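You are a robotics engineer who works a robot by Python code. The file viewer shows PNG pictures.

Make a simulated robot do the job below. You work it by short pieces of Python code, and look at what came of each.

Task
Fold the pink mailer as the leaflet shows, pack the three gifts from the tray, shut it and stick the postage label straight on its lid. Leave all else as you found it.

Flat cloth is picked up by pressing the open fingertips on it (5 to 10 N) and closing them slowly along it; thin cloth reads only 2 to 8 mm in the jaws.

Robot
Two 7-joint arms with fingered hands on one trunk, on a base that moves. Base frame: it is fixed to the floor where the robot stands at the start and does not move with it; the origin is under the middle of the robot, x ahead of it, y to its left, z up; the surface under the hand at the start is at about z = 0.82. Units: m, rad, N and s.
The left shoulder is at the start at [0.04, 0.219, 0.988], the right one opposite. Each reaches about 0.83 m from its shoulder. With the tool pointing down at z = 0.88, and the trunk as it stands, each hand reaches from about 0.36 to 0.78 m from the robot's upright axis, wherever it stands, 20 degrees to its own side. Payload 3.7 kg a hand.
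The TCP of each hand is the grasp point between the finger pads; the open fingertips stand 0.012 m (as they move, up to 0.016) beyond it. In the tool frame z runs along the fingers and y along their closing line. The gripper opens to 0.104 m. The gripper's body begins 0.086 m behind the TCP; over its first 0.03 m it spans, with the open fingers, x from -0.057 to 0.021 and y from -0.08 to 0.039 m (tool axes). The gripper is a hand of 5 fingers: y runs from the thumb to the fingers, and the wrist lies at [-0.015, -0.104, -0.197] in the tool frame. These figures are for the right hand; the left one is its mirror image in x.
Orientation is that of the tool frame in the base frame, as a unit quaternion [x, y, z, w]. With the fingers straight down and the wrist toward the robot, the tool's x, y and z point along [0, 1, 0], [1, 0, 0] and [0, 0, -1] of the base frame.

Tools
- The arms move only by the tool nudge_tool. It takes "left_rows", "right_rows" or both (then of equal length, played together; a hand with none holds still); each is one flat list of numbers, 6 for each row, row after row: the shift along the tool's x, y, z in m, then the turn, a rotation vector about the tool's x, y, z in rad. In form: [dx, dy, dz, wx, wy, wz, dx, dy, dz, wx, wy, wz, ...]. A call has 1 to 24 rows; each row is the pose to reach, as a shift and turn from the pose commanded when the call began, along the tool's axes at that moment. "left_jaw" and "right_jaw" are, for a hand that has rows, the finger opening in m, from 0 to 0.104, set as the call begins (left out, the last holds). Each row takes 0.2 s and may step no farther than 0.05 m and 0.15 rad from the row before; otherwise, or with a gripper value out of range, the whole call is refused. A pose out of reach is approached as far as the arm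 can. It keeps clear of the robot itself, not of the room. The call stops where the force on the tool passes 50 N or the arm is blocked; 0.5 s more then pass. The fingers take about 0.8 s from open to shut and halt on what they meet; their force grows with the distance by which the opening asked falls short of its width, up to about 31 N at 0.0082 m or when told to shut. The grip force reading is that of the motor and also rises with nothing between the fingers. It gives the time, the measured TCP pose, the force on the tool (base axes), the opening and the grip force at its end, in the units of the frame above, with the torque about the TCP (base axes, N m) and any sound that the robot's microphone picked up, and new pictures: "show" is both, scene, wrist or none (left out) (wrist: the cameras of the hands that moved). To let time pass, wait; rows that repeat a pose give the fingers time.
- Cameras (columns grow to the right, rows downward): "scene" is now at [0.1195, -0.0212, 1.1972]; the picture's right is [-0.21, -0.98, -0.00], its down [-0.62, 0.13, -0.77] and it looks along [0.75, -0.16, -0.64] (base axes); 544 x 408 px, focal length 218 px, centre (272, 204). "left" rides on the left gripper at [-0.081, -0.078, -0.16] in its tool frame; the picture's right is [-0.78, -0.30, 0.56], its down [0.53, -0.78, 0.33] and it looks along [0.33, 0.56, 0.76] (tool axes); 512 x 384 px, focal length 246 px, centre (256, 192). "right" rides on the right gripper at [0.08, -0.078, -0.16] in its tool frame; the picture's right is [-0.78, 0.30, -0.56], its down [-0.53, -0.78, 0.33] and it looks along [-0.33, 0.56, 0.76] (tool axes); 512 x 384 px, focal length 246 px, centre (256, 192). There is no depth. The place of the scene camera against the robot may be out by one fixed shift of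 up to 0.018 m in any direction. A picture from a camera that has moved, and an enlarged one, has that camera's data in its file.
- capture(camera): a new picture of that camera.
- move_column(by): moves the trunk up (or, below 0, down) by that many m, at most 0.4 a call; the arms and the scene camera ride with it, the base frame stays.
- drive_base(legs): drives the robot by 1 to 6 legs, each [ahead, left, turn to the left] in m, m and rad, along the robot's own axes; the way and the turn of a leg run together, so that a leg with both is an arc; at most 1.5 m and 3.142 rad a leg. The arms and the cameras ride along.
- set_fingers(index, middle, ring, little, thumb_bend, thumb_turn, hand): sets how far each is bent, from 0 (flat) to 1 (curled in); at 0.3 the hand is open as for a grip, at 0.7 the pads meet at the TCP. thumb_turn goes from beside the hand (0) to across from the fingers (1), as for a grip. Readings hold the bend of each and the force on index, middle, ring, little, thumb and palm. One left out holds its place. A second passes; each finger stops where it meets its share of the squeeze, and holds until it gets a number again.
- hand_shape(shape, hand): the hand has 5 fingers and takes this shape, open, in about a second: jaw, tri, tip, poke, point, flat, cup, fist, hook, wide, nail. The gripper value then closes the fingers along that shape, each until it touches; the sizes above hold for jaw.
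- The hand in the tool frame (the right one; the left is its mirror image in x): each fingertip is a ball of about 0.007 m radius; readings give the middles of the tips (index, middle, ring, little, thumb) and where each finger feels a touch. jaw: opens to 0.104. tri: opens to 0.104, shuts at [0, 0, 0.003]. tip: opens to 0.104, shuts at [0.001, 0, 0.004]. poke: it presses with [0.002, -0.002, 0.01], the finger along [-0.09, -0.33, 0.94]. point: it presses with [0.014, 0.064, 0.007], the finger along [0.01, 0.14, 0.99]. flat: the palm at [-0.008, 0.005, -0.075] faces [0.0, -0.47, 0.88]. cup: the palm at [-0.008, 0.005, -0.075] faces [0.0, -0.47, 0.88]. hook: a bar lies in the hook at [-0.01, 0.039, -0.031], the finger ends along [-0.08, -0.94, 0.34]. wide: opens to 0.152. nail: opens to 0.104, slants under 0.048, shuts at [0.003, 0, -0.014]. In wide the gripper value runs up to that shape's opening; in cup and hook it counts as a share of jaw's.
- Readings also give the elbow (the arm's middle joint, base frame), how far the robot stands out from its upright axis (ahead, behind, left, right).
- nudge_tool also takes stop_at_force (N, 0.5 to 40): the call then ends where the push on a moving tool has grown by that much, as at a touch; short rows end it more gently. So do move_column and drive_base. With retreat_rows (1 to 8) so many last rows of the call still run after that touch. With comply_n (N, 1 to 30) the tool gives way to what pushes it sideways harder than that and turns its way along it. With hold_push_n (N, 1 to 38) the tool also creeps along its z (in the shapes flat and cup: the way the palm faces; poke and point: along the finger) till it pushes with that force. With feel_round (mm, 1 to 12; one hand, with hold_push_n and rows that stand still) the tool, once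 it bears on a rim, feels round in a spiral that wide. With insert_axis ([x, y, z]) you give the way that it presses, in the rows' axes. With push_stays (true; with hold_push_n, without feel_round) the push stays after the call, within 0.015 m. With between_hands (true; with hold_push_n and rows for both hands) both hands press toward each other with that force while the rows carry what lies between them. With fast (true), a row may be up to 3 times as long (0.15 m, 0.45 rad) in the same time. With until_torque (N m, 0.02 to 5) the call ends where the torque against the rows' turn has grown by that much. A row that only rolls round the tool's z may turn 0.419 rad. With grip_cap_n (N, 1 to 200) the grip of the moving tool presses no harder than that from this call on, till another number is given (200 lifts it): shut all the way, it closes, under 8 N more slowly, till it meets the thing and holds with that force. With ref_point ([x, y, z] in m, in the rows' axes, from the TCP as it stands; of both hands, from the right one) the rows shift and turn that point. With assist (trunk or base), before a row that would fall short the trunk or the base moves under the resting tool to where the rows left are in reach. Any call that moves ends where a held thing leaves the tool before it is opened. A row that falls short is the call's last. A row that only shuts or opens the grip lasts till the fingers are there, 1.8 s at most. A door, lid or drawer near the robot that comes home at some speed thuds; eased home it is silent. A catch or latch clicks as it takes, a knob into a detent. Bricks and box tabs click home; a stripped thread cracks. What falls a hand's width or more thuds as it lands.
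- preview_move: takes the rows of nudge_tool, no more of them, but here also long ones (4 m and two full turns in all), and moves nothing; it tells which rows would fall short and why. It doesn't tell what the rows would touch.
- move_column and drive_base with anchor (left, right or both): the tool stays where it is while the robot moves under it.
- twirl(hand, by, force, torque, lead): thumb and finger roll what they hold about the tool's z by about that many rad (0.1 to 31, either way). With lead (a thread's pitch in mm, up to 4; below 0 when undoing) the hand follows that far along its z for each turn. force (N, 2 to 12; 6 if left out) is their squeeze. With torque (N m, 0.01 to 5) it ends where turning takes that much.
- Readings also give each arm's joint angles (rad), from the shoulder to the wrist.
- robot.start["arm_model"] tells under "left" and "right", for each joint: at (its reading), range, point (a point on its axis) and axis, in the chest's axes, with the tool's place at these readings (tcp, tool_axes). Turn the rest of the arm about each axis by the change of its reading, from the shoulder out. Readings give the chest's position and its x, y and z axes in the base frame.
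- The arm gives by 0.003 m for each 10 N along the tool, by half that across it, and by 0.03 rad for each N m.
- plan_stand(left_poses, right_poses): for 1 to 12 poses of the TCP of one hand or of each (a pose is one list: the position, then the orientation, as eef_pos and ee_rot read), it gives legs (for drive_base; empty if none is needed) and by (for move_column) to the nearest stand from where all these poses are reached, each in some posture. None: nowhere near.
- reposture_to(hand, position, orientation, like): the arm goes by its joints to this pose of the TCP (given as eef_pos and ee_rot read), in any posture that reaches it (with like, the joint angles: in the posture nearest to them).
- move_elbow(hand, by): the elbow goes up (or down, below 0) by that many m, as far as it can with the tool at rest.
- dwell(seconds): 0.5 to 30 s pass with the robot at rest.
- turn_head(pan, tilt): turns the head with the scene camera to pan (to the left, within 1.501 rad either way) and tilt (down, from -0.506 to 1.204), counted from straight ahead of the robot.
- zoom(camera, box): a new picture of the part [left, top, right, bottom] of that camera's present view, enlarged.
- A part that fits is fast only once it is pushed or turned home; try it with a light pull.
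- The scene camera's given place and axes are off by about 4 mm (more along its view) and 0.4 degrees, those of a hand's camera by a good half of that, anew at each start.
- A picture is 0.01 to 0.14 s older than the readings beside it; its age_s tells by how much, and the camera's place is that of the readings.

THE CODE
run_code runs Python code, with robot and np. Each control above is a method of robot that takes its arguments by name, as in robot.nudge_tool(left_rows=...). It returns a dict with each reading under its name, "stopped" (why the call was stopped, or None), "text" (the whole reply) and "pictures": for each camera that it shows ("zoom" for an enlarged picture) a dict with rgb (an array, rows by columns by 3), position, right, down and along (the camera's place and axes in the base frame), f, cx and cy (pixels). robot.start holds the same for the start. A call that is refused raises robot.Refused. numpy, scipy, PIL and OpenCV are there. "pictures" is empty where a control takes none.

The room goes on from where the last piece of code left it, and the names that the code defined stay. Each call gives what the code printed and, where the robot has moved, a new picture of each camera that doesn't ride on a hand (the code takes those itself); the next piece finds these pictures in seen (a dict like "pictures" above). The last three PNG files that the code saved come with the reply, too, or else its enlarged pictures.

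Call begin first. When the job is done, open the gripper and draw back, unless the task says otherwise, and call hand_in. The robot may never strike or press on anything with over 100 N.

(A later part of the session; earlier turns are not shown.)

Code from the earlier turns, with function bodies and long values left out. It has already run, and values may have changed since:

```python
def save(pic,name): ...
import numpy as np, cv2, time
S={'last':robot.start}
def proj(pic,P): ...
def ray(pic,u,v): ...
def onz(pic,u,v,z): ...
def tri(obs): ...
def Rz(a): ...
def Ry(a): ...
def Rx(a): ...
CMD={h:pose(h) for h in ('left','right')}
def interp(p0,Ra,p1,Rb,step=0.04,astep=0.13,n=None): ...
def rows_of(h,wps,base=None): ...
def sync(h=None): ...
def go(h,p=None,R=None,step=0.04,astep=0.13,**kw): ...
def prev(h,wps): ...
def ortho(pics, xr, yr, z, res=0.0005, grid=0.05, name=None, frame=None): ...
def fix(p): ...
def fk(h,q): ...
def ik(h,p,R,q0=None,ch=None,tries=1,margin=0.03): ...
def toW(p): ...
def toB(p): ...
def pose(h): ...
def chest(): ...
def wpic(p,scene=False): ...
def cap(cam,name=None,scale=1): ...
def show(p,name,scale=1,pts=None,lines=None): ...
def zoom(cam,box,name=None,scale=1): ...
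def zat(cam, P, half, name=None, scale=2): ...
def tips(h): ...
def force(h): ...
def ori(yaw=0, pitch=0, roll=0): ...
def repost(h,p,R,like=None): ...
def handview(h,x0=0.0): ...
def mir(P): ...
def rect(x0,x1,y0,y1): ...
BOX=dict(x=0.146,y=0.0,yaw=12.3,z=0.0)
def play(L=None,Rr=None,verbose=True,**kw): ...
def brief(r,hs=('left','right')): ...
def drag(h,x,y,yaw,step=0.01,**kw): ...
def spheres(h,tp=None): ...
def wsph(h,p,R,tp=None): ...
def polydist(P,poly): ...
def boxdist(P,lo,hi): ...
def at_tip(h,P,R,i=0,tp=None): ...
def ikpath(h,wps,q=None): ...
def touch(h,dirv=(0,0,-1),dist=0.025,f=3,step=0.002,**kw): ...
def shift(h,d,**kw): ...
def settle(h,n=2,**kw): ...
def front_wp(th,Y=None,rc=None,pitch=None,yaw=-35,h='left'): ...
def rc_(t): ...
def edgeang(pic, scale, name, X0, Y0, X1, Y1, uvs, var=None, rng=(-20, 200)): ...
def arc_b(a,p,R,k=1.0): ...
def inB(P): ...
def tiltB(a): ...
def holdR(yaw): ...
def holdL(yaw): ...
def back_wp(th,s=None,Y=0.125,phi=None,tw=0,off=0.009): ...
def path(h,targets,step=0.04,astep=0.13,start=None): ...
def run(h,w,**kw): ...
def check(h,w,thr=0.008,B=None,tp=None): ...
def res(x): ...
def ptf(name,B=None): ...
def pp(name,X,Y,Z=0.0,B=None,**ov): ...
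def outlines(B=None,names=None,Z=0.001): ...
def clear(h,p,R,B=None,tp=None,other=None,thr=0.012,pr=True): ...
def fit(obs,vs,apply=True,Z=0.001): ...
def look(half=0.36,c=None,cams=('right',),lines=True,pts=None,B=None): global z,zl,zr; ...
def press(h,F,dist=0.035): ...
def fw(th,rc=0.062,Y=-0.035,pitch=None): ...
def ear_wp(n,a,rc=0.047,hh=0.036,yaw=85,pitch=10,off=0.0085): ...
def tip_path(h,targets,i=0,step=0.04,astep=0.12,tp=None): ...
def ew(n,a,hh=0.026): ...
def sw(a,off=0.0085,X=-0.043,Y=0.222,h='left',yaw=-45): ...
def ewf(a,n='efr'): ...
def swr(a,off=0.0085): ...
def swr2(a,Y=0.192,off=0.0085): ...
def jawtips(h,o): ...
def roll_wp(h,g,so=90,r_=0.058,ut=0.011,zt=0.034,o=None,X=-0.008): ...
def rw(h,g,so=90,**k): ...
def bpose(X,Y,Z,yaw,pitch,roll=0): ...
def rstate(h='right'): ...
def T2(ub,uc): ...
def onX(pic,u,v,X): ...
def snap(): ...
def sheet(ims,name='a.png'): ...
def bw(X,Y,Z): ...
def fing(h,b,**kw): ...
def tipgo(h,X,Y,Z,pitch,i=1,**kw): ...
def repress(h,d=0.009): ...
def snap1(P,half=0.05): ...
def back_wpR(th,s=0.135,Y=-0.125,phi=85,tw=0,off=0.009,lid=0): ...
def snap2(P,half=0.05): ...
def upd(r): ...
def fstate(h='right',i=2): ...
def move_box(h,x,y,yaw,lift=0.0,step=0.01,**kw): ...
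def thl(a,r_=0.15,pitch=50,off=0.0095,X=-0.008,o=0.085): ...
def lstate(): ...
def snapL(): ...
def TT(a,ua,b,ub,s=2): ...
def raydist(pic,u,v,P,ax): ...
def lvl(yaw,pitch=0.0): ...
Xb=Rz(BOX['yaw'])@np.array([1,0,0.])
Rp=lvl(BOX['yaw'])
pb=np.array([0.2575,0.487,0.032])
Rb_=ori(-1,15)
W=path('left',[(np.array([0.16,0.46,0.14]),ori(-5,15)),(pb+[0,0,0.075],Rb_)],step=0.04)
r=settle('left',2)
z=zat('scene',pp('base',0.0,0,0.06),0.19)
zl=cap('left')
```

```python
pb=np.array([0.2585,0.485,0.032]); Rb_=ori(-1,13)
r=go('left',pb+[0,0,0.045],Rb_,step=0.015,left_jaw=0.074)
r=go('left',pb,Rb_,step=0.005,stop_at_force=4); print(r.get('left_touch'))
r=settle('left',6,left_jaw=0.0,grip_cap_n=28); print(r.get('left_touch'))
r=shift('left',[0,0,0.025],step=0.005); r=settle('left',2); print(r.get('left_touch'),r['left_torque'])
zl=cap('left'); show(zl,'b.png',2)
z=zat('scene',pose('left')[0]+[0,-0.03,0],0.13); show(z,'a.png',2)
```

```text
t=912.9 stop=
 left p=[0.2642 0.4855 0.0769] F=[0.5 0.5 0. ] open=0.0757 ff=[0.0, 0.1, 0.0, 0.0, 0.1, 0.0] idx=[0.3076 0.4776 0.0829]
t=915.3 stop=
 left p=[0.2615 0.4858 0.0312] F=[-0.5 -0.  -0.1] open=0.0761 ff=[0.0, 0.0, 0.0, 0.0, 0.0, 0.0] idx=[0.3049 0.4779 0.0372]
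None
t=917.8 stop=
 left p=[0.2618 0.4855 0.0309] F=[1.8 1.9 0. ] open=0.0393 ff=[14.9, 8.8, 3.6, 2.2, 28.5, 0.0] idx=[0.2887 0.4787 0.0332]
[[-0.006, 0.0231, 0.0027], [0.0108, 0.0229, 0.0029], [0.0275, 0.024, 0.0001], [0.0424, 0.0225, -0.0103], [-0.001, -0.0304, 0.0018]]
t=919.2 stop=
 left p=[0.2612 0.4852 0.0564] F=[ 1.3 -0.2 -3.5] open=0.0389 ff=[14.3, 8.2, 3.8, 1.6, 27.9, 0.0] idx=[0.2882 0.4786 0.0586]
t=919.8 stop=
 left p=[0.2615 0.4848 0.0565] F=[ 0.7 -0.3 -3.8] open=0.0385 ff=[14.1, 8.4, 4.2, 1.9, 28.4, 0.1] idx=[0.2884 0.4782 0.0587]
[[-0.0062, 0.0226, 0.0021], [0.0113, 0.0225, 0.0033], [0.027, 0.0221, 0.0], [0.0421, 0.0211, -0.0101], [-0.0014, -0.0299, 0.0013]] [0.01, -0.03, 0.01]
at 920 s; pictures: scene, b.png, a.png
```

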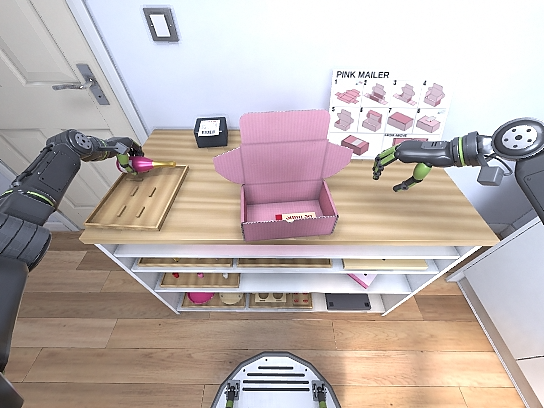

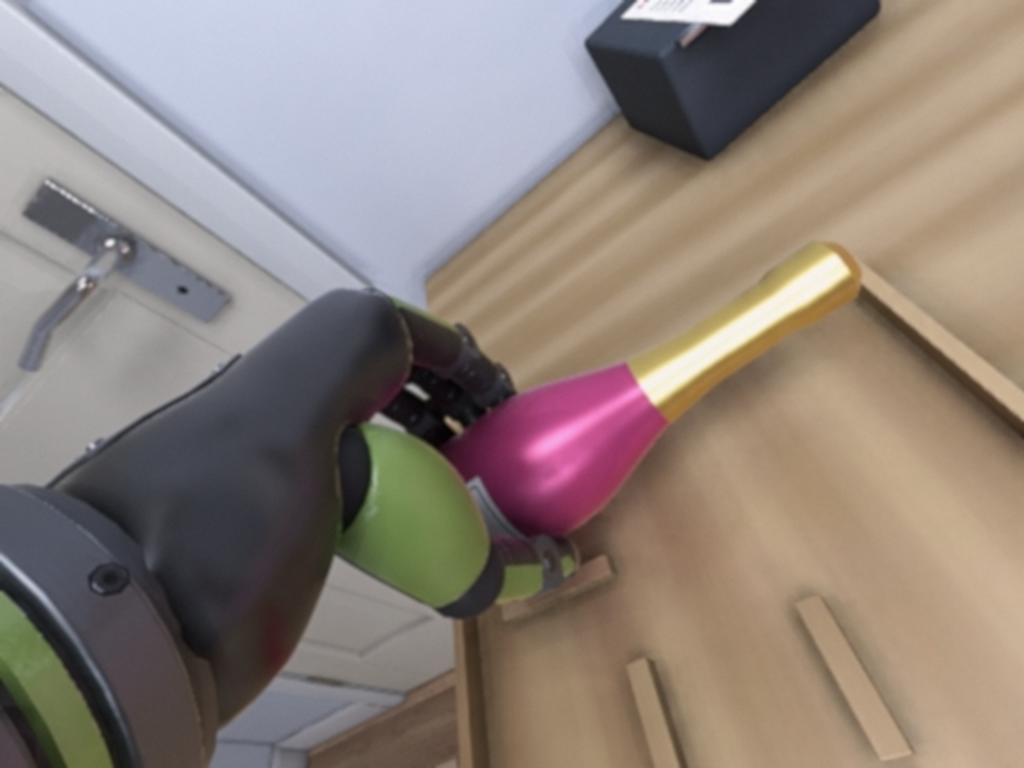

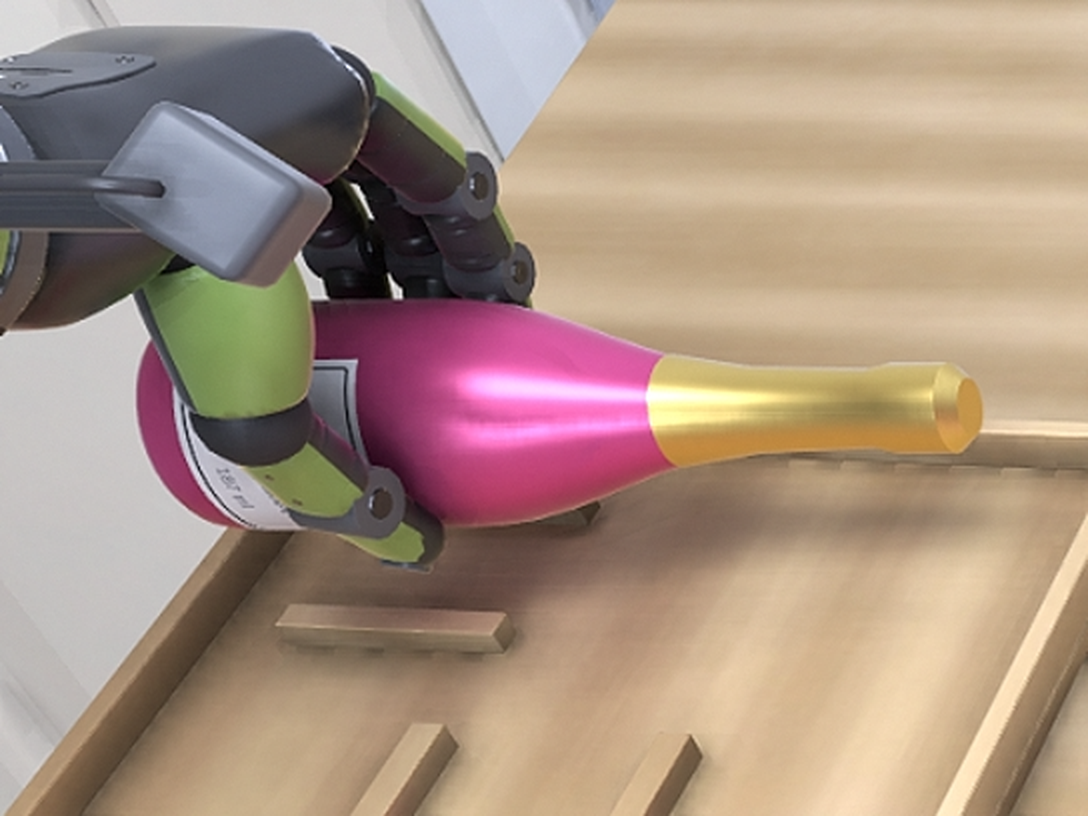

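```python
for pt in (8,11,14,17):
    for X in (0.006,0.010,0.014):
        print(pt,X,clear('left',bw(X,0.035,0.031),ori(BOX['yaw'],pt),tp=jawtips('left',0.062),pr=False,thr=0.01))
Rq=ori(BOX['yaw'],13)
W=path('left',[(np.array([0.24,0.48,0.13]),ori(-1,13)),(np.array([0.10,0.40,0.15]),ori(-8,13)),(bw(-0.01,0.2,0.15),ori(-8,13)),(bw(-0.002,0.08,0.145),ori(0,13)),(bw(0.008,0.036,0.135),Rq)],step=0.022); print(len(W)); check('left',W)
r=run('left',W); r=settle('left',2); print(r.get('left_touch'))
z=zat('scene',pp('base',0.0,0,0.09),0.19); show(z,'a.png',2)
zl=cap('left'); show(zl,'b.png',2,lines=outlines())
```

```text
8 0.006 f:thumb1 4 b:middle1 3 lid:middle1 5
8 0.01 f:thumb1 8 b:middle1 -1 lid:middle1 2
8 0.014 b:middle1 -5 lid:middle1 -1
11 0.006 f:thumb1 1 b:middle1 5 lid:middle1 6
11 0.01 f:thumb1 5 b:middle1 1 lid:middle1 2
11 0.014 f:thumb1 9 b:middle1 -3 lid:middle1 -1
14 0.006 base:thumbtip 9 f:thumb1 -1 b:middle1 8 lid:middle1 8
14 0.01 base:thumbtip 9 f:thumb1 3 b:middle1 4 lid:middle1 4
14 0.014 base:thumbtip 9 f:thumb1 7 b:middle1 -0 lid:middle1 0
17 0.006 base:thumbtip 7 f:thumb1 -3 table:thumbtip 9
17 0.01 base:thumbtip 7 f:thumb1 1 b:middle1 7 lid:middle1 7 table:thumbtip 9
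17 0.014 base:thumbtip 7 f:thumb1 5 b:middle1 3 lid:middle1 3 table:thumbtip 9
32
0 [0.2539 0.4838 0.0753] bottle:thumbtip 3
every row is in reach
t=928.0 stop=
 left p=[0.0824 0.024  0.1373] F=[-0.4 -0.8 -2.8] open=0.0377 ff=[14.3, 7.7, 3.6, 2.5, 28.5, 0.0] idx=[0.1102 0.0212 0.1395]
t=928.5 stop=
 left p=[0.0826 0.0227 0.1374] F=[-0.9 -0.5 -3.2] open=0.0382 ff=[13.7, 7.6, 3.9, 2.8, 28.4, 0.0] idx=[0.1091 0.0192 0.1391]
[[-0.0063, 0.0231, 0.0026], [0.0111, 0.022, 0.0034], [0.0266, 0.0233, -0.0014], [0.0431, 0.0207, -0.0109], [-0.0003, -0.0295, 0.0019]]
at 929 s; pictures: scene, a.png, b.png
```

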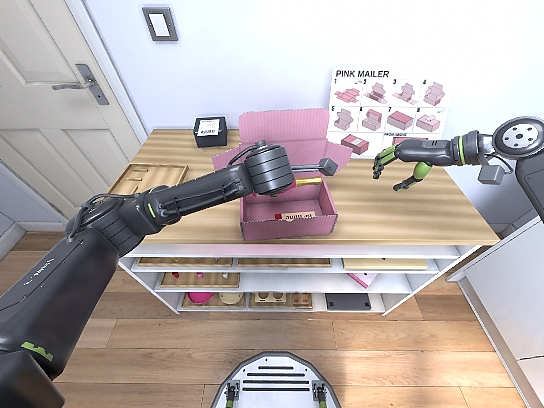

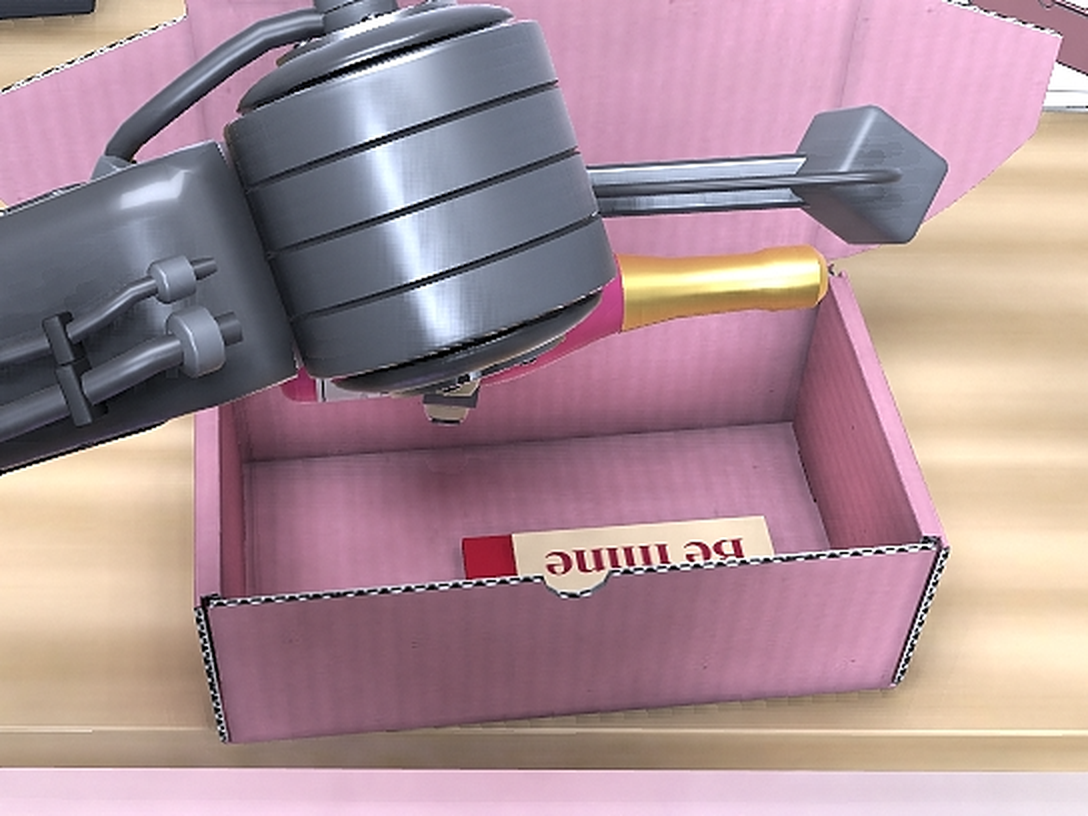

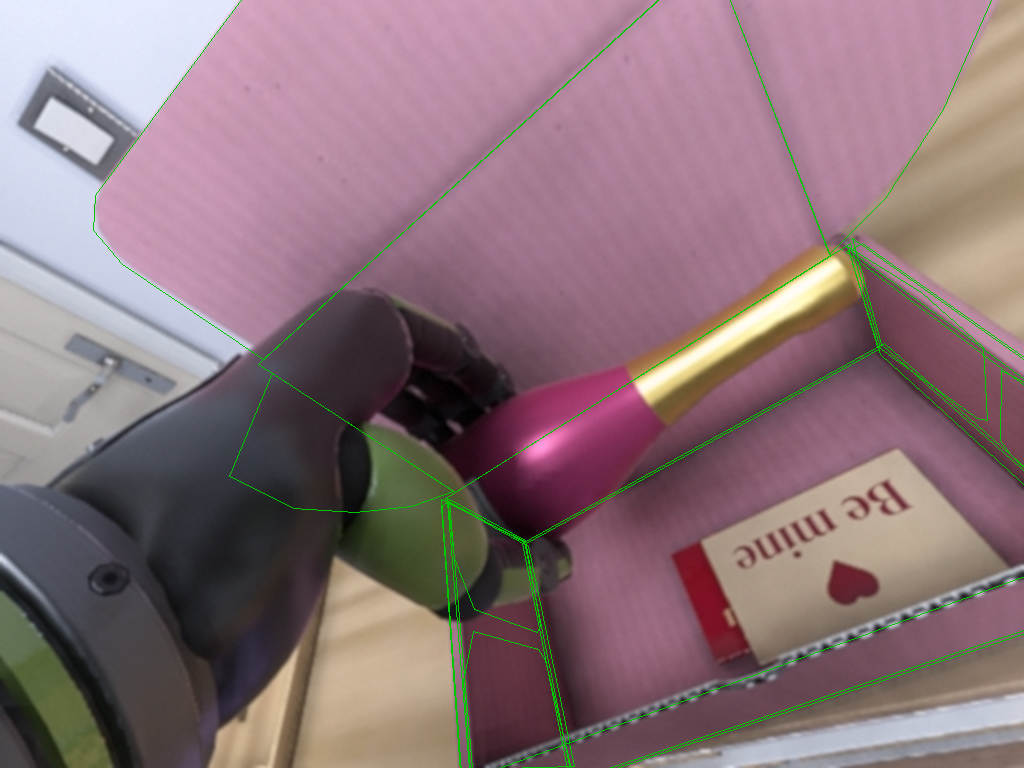

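```python
print(inB(onz(z,828/2,277/2,0.137)),inB(onz(z,283/2,385/2,0.12)),inB(onz(zl,673/2,555/2,0.010)),inB(onz(zl,900/2,449/2,0.012)))
for pt,X in [(19,0.016),(20,0.017),(21,0.019),(23,0.02)]:
    print(pt,X,clear('left',bw(X,0.035,0.031),ori(BOX['yaw'],pt),tp=jawtips('left',0.062),pr=False,thr=0.01))
```

```text
[[ 0.008  -0.0953  0.1355]] [[-0.0073  0.0892  0.1185]] [[0.011  0.0259 0.0085]] [[ 0.0091 -0.0917  0.0105]]
19 0.016 base:thumbtip 6 f:thumb1 6 b:middle1 2 lid:middle1 2 table:thumbtip 8
20 0.017 base:thumbtip 5 f:thumb1 6 b:middle1 2 lid:middle1 2 table:thumbtip 7
21 0.019 base:thumbtip 5 f:thumb1 8 b:middle1 1 lid:middle1 1 table:thumbtip 7
23 0.02 base:thumbtip 4 f:thumb1 8 b:middle2 2 lid:middle1 2 table:thumbtip 6
at 929 s; pictures: none, as the robot has not moved
```

```python
Rq=ori(BOX['yaw'],20)
r=run('left',path('left',[(bw(0.014,0.038,0.115),Rq),(bw(0.016,0.038,0.055),Rq)],step=0.015)); r=settle('left',1,verbose=False); print(inB(pose('left')[0]))
r=touch('left',dist=0.03,f=2.5); print(inB(pose('left')[0]),r.get('left_touch'),r['left_bend'])
zl=cap('left'); show(zl,'b.png',2)
z=zat('scene',pp('base',0.0,0,0.06),0.19); show(z,'a.png',2)
```

```text
t=930.7 stop=
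 left p=[0.0905 0.0267 0.0568] F=[ 0.3 -0.6 -2.4] open=0.0378 ff=[13.6, 7.6, 3.4, 2.7, 28.0, 0.1] idx=[0.1166 0.0232 0.0617]
[[0.0173 0.0374 0.0556]]
 ! left err 0.0078 0.003
t=934.5 stop=stopped in row 14 (left hand): the force on the tool changed by as muc
 left p=[0.0922 0.0266 0.0335] F=[-0.4  0.4 -2.2] open=0.0378 ff=[14.5, 8.2, 3.7, 2.3, 28.6, 0.0] idx=[0.1183 0.0231 0.0384]
[[0.0193 0.0374 0.032 ]] [[-0.006, 0.023, 0.0029], [0.0105, 0.0218, 0.0032], [0.0275, 0.0224, -0.0013], [0.0425, 0.0199, -0.011], [-0.0012, -0.0302, 0.0002]] [0.55, 0.55, 0.55, 0.59, 0.55, 1.0]
at 934 s; pictures: scene, b.png, a.png
```

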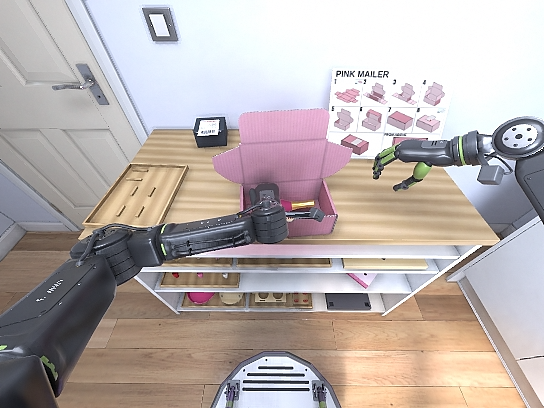

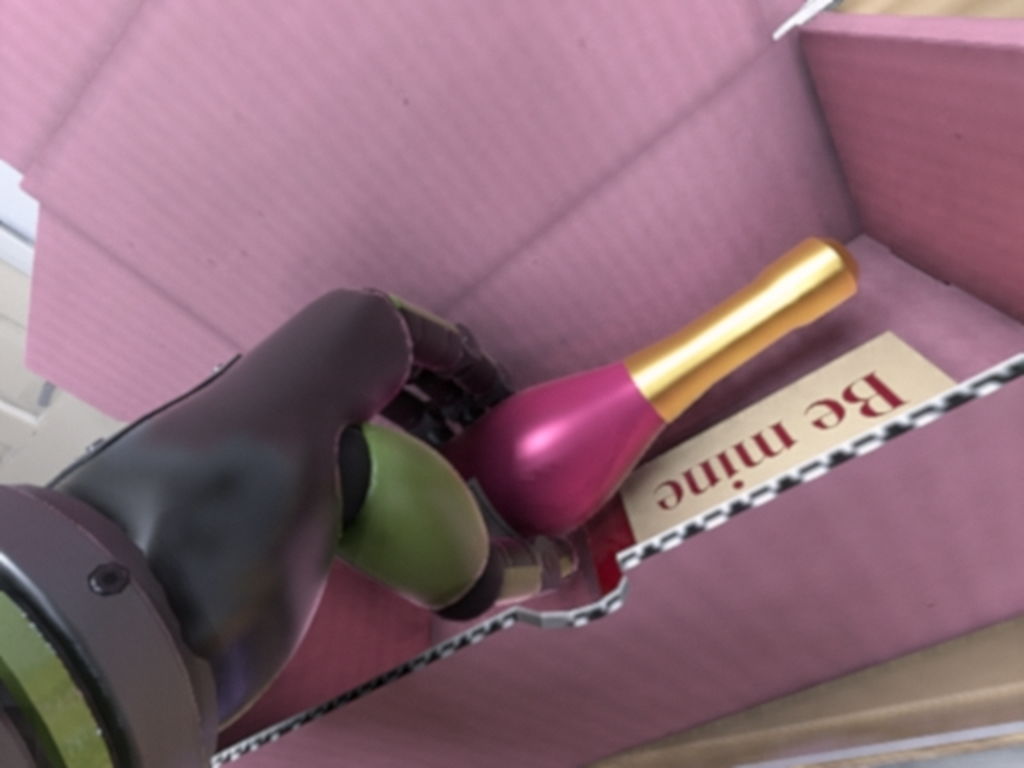

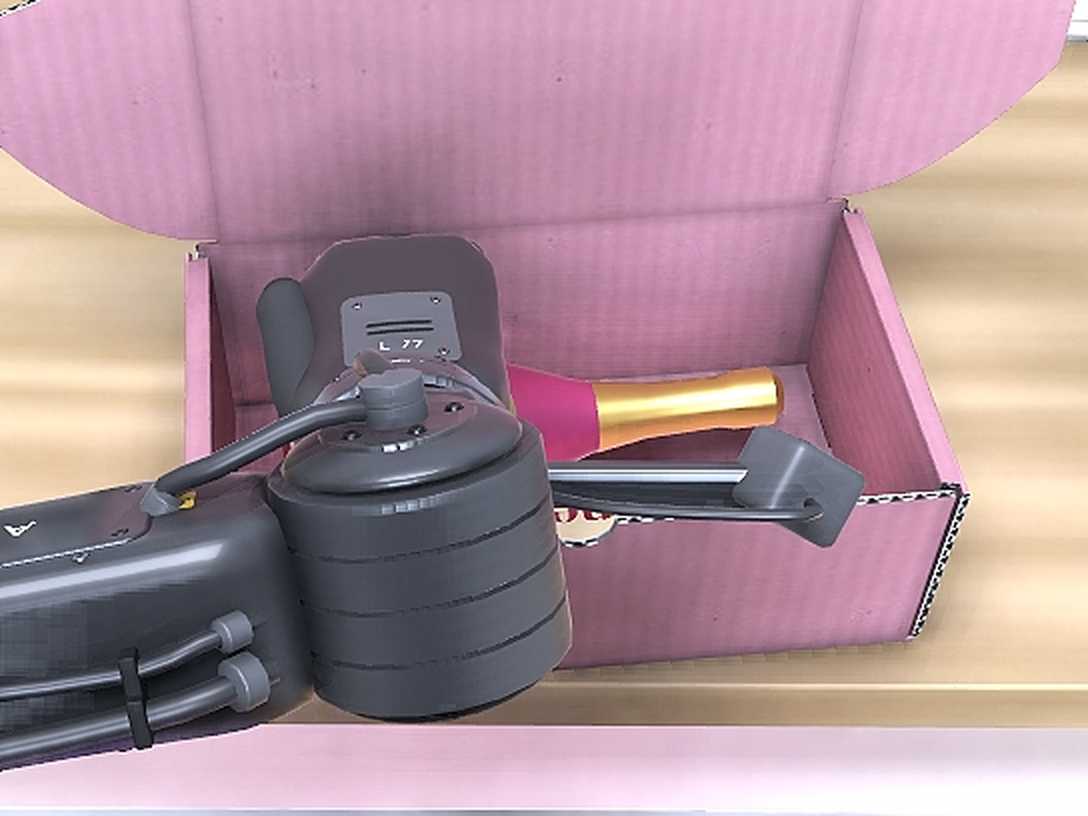

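```python
r=shift('left',[0,0,-0.0015],verbose=False); r=settle('left',3,grip_cap_n=4); 
r=upd(robot.set_fingers(index=0.45,middle=0.45,ring=0.45,little=0.45,hand='left')); print(inB(tips('left')),r['left_finger forces'],force('left'),r['left_bend'])
r=upd(robot.set_fingers(thumb_bend=0.58,hand='left')); print(inB(tips('left')),r['left_finger forces'],force('left'),r['left_bend'])
zl=cap('left'); show(zl,'b.png',2)
```

```text
t=936.1 stop=
 left p=[0.0909 0.0267 0.0335] F=[ 1.9 -0.2  1.7] open=0.0445 ff=[3.6, 3.2, 1.5, 0.7, 6.8, 0.1] idx=[0.1184 0.0222 0.0394]
[[ 0.0546  0.0324  0.0407]
 [ 0.0522  0.0504  0.0396]
 [ 0.0527  0.0672  0.0436]
 [ 0.0372  0.0771  0.0509]
 [-0.0151  0.0402  0.0167]] [0.5, 0.0, 0.0, 0.3, 0.0, 0.0] [ 0.1881 -0.738  -0.1   ] [0.45, 0.48, 0.46, 0.58, 0.5, 1.0]
[[ 0.0561  0.0302  0.0406]
 [ 0.0542  0.0498  0.0398]
 [ 0.0541  0.0661  0.0438]
 [ 0.0391  0.0763  0.0509]
 [-0.0074  0.0385  0.0177]] [2.0, 1.1, 0.0, 0.3, 2.4, 0.0] [-0.9725  0.2535  0.2   ] [0.45, 0.46, 0.46, 0.57, 0.54, 1.0]
at 939 s; pictures: scene, b.png
```

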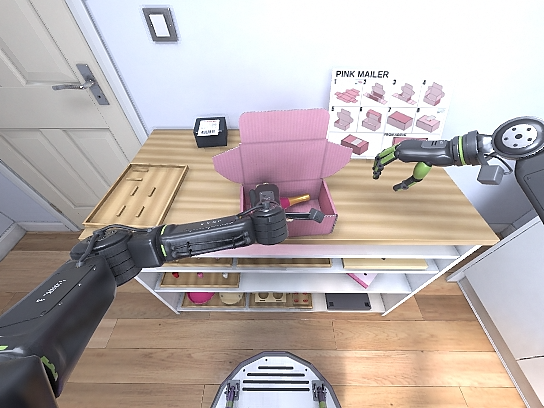

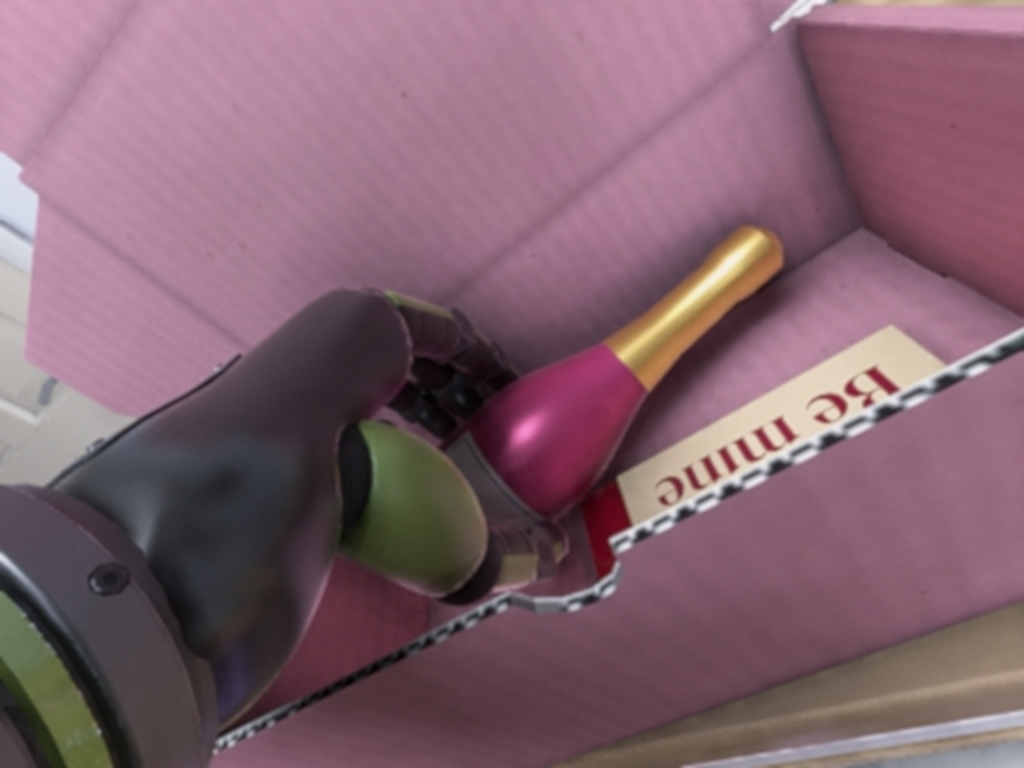

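```python
r=upd(robot.set_fingers(thumb_bend=0.43,hand='left')); sync('left')
r=shift('left',np.array([0,0,0.03])-0.001*Xb,step=0.004); 
r=run('left',path('left',[(bw(0.006,0.038,0.135),ori(BOX['yaw'],13)),(bw(-0.01,0.08,0.15),ori(-5,13)),(bw(-0.02,0.28,0.15),ori(-40,13))],step=0.03))
z=zat('scene',pp('base',0.0,0,0.06),0.19); show(z,'a.png',2,lines=outlines(None,['base','f','b']))
```

```text
t=942.5 stop=
 left p=[0.0887 0.0289 0.0615] F=[ 1.1  0.2 -0.2] open=0.0690 ff=[0.0, 0.0, 0.0, 0.1, 0.0, 0.0] idx=[0.1285 0.0245 0.0717]
t=945.5 stop=
 left p=[0.0275 0.264  0.1531] F=[0.  0.3 0.8] open=0.0690 ff=[0.0, 0.1, 0.0, 0.1, 0.1, 0.0] idx=[0.0527 0.2317 0.1583]
at 945 s; pictures: scene, a.png
```

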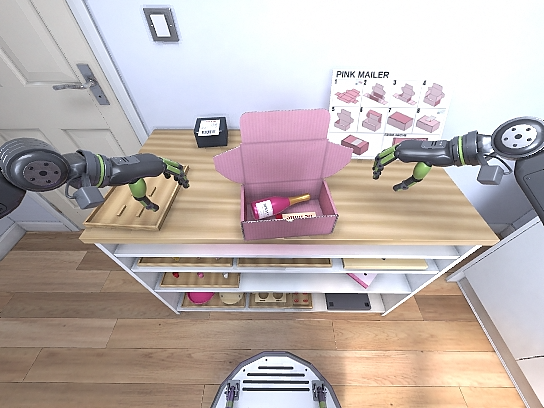

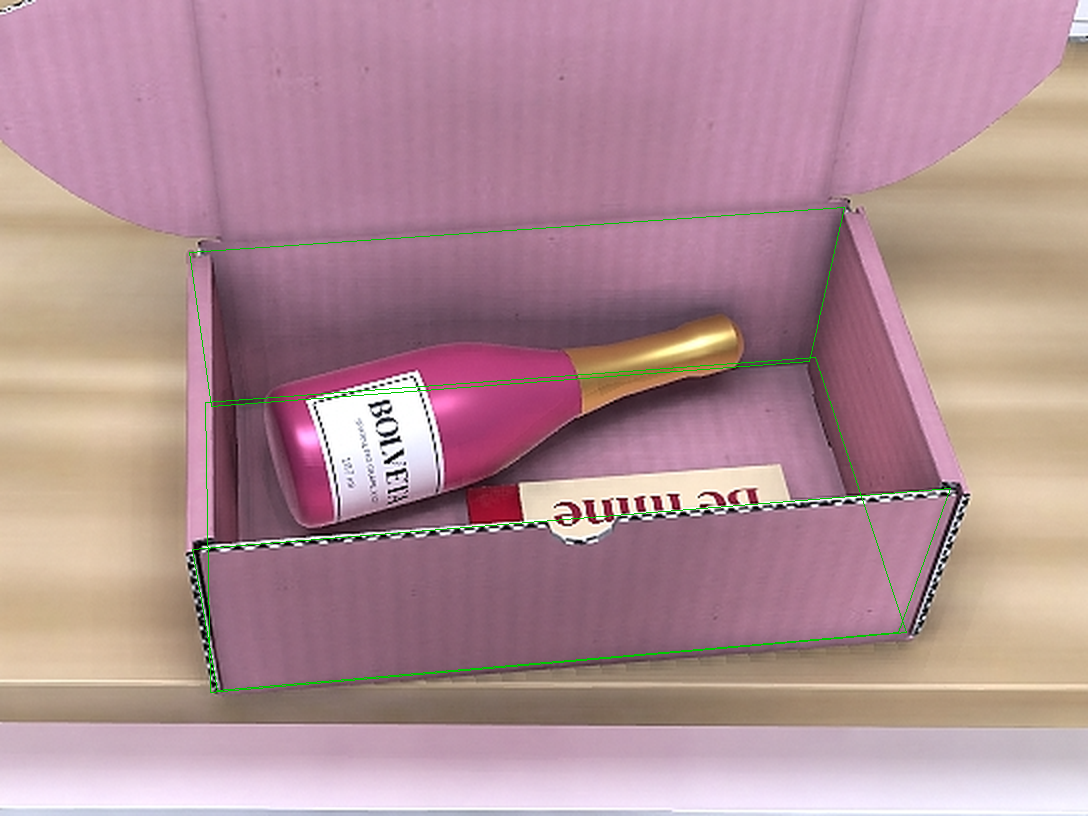

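```python
print('bottle base',inB(onz(z,265/2,410/2,0.045)),inB(onz(z,300/2,525/2,0.02)))
fit([(z,2,'base',-0.0685,-0.1245,915,635),(z,2,'base',-0.0685,0.1245,216,693),(z,2,'f',-0.151,-0.122,956,490),(z,2,'f',-0.151,0.122,200,548),(z,2,'f',-0.151,0,582,520)],['x','y','yaw','f'],Z=0)
r=upd(robot.hand_shape(shape='jaw',hand='left')); r=upd(robot.hand_shape(shape='jaw',hand='right'))
pl,Rl=bpose(-0.012,0.1195,0.076,-90,5); pr_,Rr_=bpose(-0.012,-0.1195,0.076,90,5)
WL=path('left',[(pl+[0,0.01,0.05],Rl),(pl,Rl)],step=0.02); WR_=path('right',[(pr_+[0,-0.01,0.05],Rr_),(pr_,Rr_)],step=0.02)
check('left',WL,tp=jawtips('left',0.03)); check('right',WR_,tp=jawtips('right',0.03))
```

```text
bottle base [[0.0233 0.0977 0.0435]] [[-0.0109  0.0882  0.0185]]
{'x': 0.0778, 'y': -0.0151, 'yaw': 5.9997, 'f': 89.8693} res mm [1.  0.2 0.4 0.2 0.6]
every row is in reach
every row is in reach
at 948 s; pictures: scene
```

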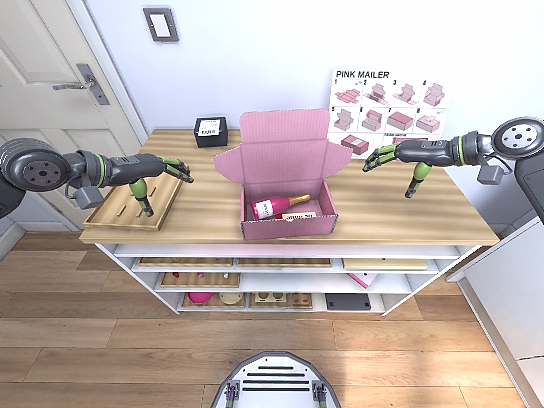

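```python
r=play(WL,WR_,left_jaw=0.03,right_jaw=0.03)
r=play([CMD['left']]*6,[CMD['right']]*6,left_jaw=0.0,right_jaw=0.0,grip_cap_n=7)
def move_box2(x,y,yaw,step=0.004):
    c=np.array([BOX['x'],BOX['y'],0]); n=max(3,int(max(np.hypot(x-c[0],y-c[1])/step,abs(yaw-BOX['yaw'])/1.0))+1); w={}
    for h in ('left','right'):
        p,R=CMD[h]; w[h]=[]
        for s in np.arange(1,n+1)/n:
            Q=Rz((yaw-BOX['yaw'])*s); w[h].append((Q@(p-c)+c+s*(np.array([x,y,0])-c),Q@R))
    r=play(w['left']+[w['left'][-1]],w['right']+[w['right'][-1]])
    if not r['bad']: BOX.update(x=x,y=y,yaw=yaw)
    return r
r=move_box2(0.103,-0.005,0.0)
look(half=0.22,c=pp('base',0.0,0,0.07),cams=())
```

```text
t=952.8 stop=
 left p=[0.0556 0.1024 0.0784] F=[0.8 1.3 1.4] open=0.0312 ff=[0.1, 0.0, 0.0, 0.0, 0.0, 0.0] idx=[0.0525 0.0799 0.0758]
 right p=[ 0.0795 -0.1352  0.0794] F=[ 0.1  0.3 -0.7] open=0.0298 ff=[0.1, 0.0, 0.0, 0.0, 0.0, 0.0] idx=[ 0.0708 -0.1136  0.0772]
t=955.4 stop=
 left p=[0.0554 0.1019 0.0789] F=[ 1.2 -2.9 -0.6] open=0.0033 ff=[3.4, 4.1, 1.1, 1.5, 7.2, 0.0] idx=[0.0512 0.0936 0.0758]
 right p=[ 0.0792 -0.1351  0.0793] F=[-0.5  1.8  0.9] open=0.0037 ff=[3.6, 1.8, 3.1, 1.0, 7.2, 0.1] idx=[ 0.0718 -0.126   0.0766]
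t=957.2 stop=
 left p=[0.0926 0.1134 0.0776] F=[-1.8 -3.4  2.4] open=0.0033 ff=[3.5, 4.1, 1.0, 1.8, 7.4, 0.0] idx=[0.0864 0.1051 0.0737]
 right p=[ 0.0914 -0.1247  0.0791] F=[-1.2  1.6  1.9] open=0.0036 ff=[3.7, 1.8, 3.0, 1.3, 7.8, 0.1] idx=[ 0.0851 -0.1148  0.0763]
at 957 s; pictures: scene, a.png
```

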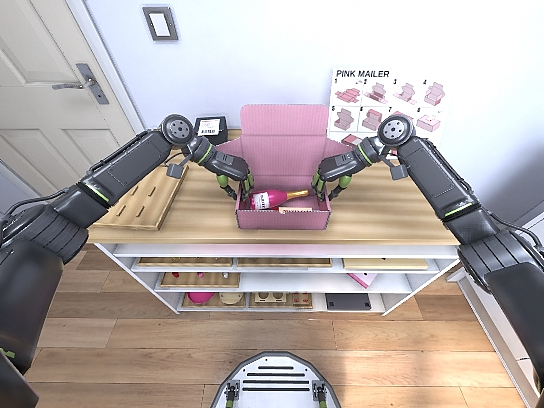

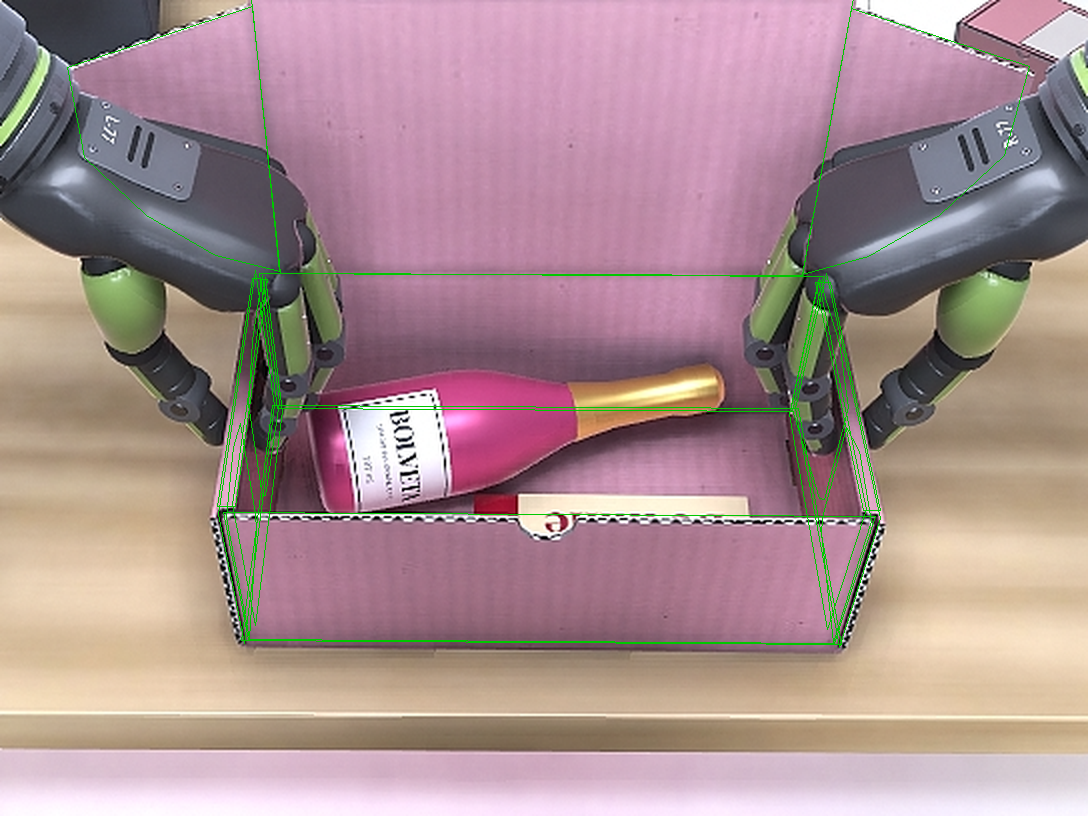

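```python
r=play([CMD['left']]*3,[CMD['right']]*3,left_jaw=0.03,right_jaw=0.03,verbose=False); sync('left'); sync('right')
WL=path('left',[(CMD['left'][0]+[0,0,0.04],CMD['left'][1]),(CMD['left'][0]+[-0.02,0.10,0.06],CMD['left'][1])],step=0.025)
WR_=path('right',[(CMD['right'][0]+[0,0,0.04],CMD['right'][1]),(CMD['right'][0]+[-0.02,-0.10,0.06],CMD['right'][1])],step=0.025)
r=play(WL,WR_)
z=zat('scene',pp('base',0.0,0,0.05),0.15); show(z,'a.png',2)
zl=cap('left'); show(zl,'c.png',2); zr=cap('right'); show(zr,'b.png',2)
```

```text
t=960.7 stop=
 left p=[0.0722 0.2147 0.1373] F=[ 0.8  0.1 -0.4] open=0.0295 ff=[0.1, 0.0, 0.0, 0.0, 0.0, 0.1] idx=[0.0661 0.192  0.1358]
 right p=[ 0.0707 -0.2243  0.14  ] F=[ 0.3 -0.9 -0.6] open=0.0297 ff=[0.1, 0.0, 0.0, 0.0, 0.0, 0.0] idx=[ 0.0643 -0.2021  0.1376]
at 961 s; pictures: scene, a.png, c.png, b.png
```

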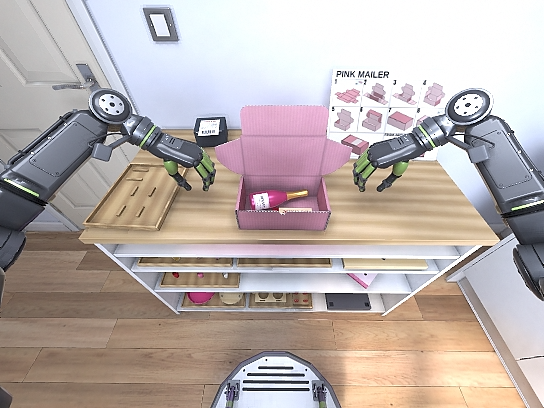

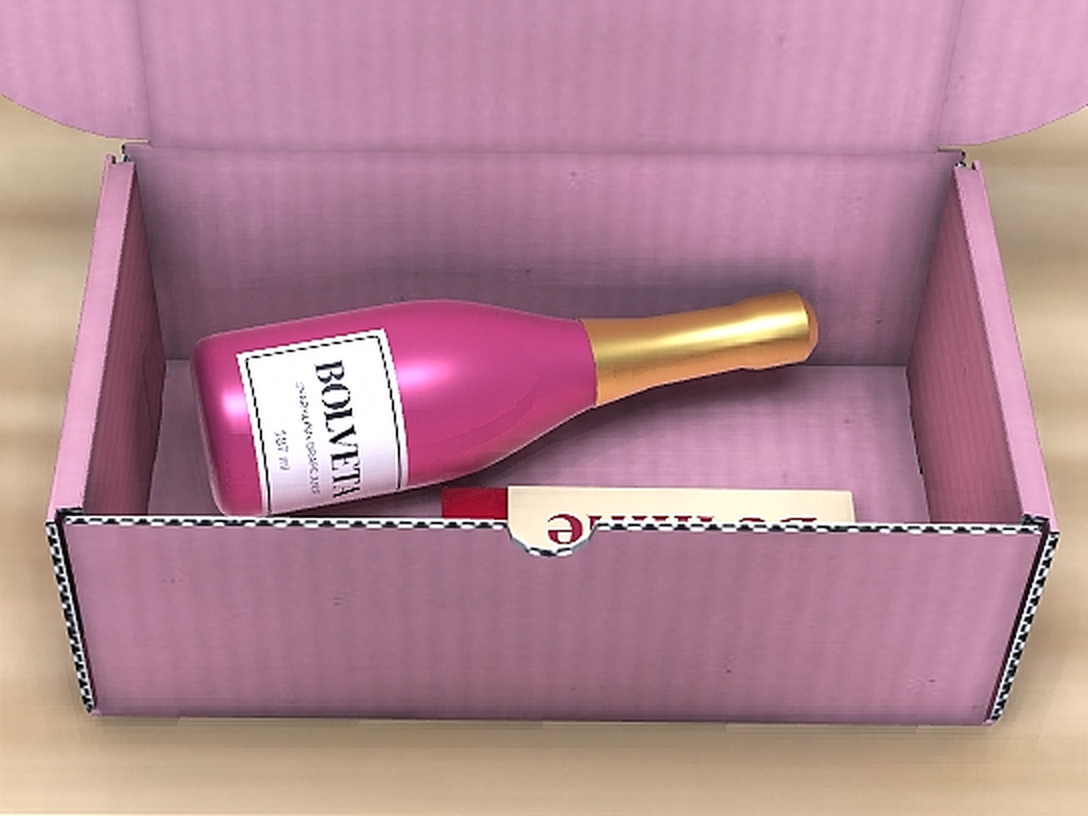

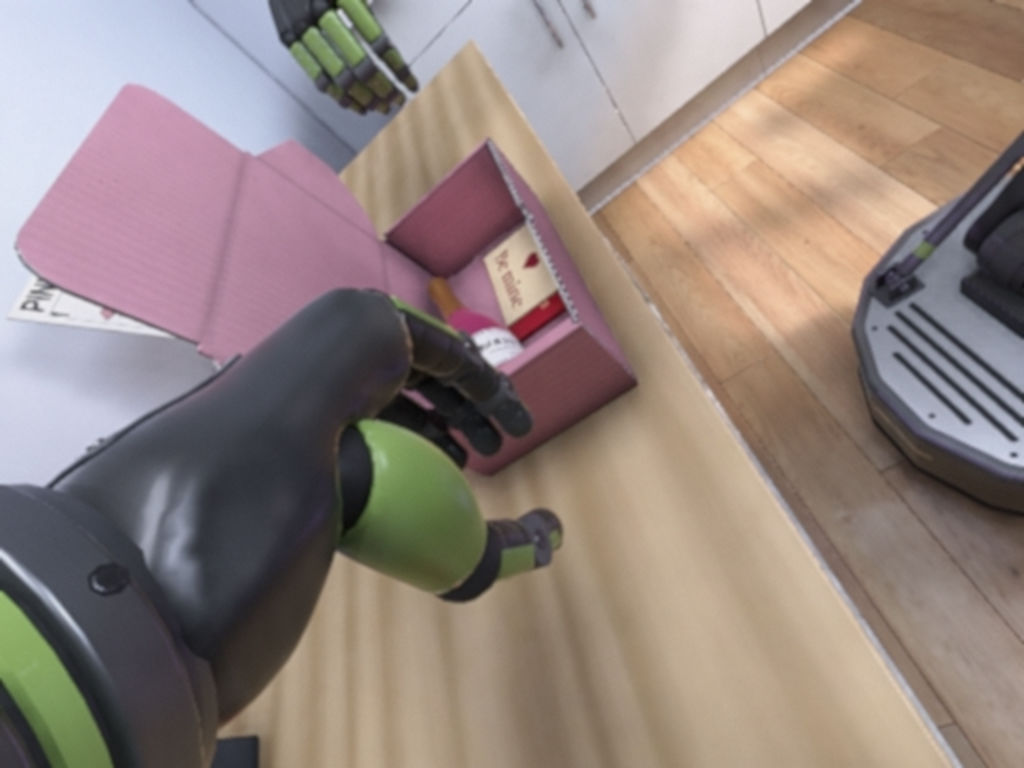

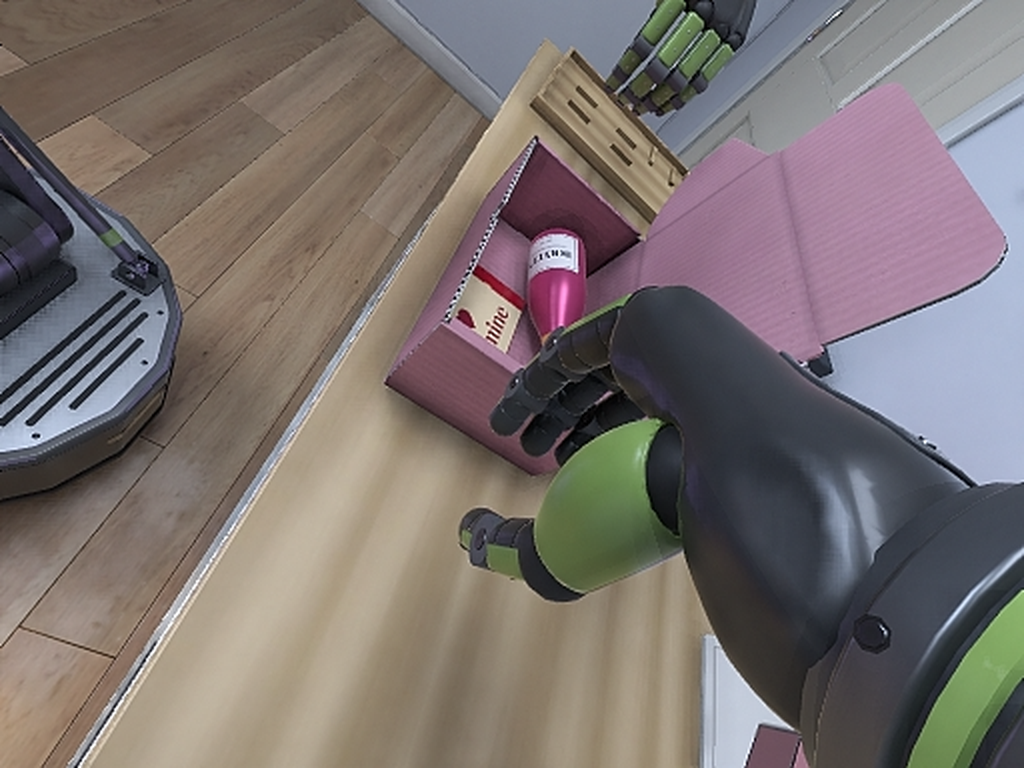

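```python
zA=z
fit([(z,2,'base',-0.0685,-0.1245,995,722),(z,2,'base',-0.0685,0.1245,88,712),(z,2,'f',-0.151,-0.122,1040,530),(z,2,'f',-0.151,0.122,65,521),(z,2,'f',-0.151,0,553,525),(zl,2,'base',-0.0685,0.1245,638,383),(zr,2,'base',-0.0685,-0.1245,386,383)],['x','y','yaw','f'],Z=0)
z=zat('scene',pp('lid',0.24,0),0.215); show(z,'a.png',2)
zl=zoom('left',[0,20,260,215]); show(zl,'c.png',2); zr=zoom('right',[252,20,512,215]); show(zr,'b.png',2)
```

```text
{'x': 0.1037, 'y': -0.0044, 'yaw': -0.0362, 'f': 88.5153} res mm [1.9 1.1 1.  0.7 0.2 0.9 1.8]
at 961 s; pictures: a.png, c.png, b.png
```

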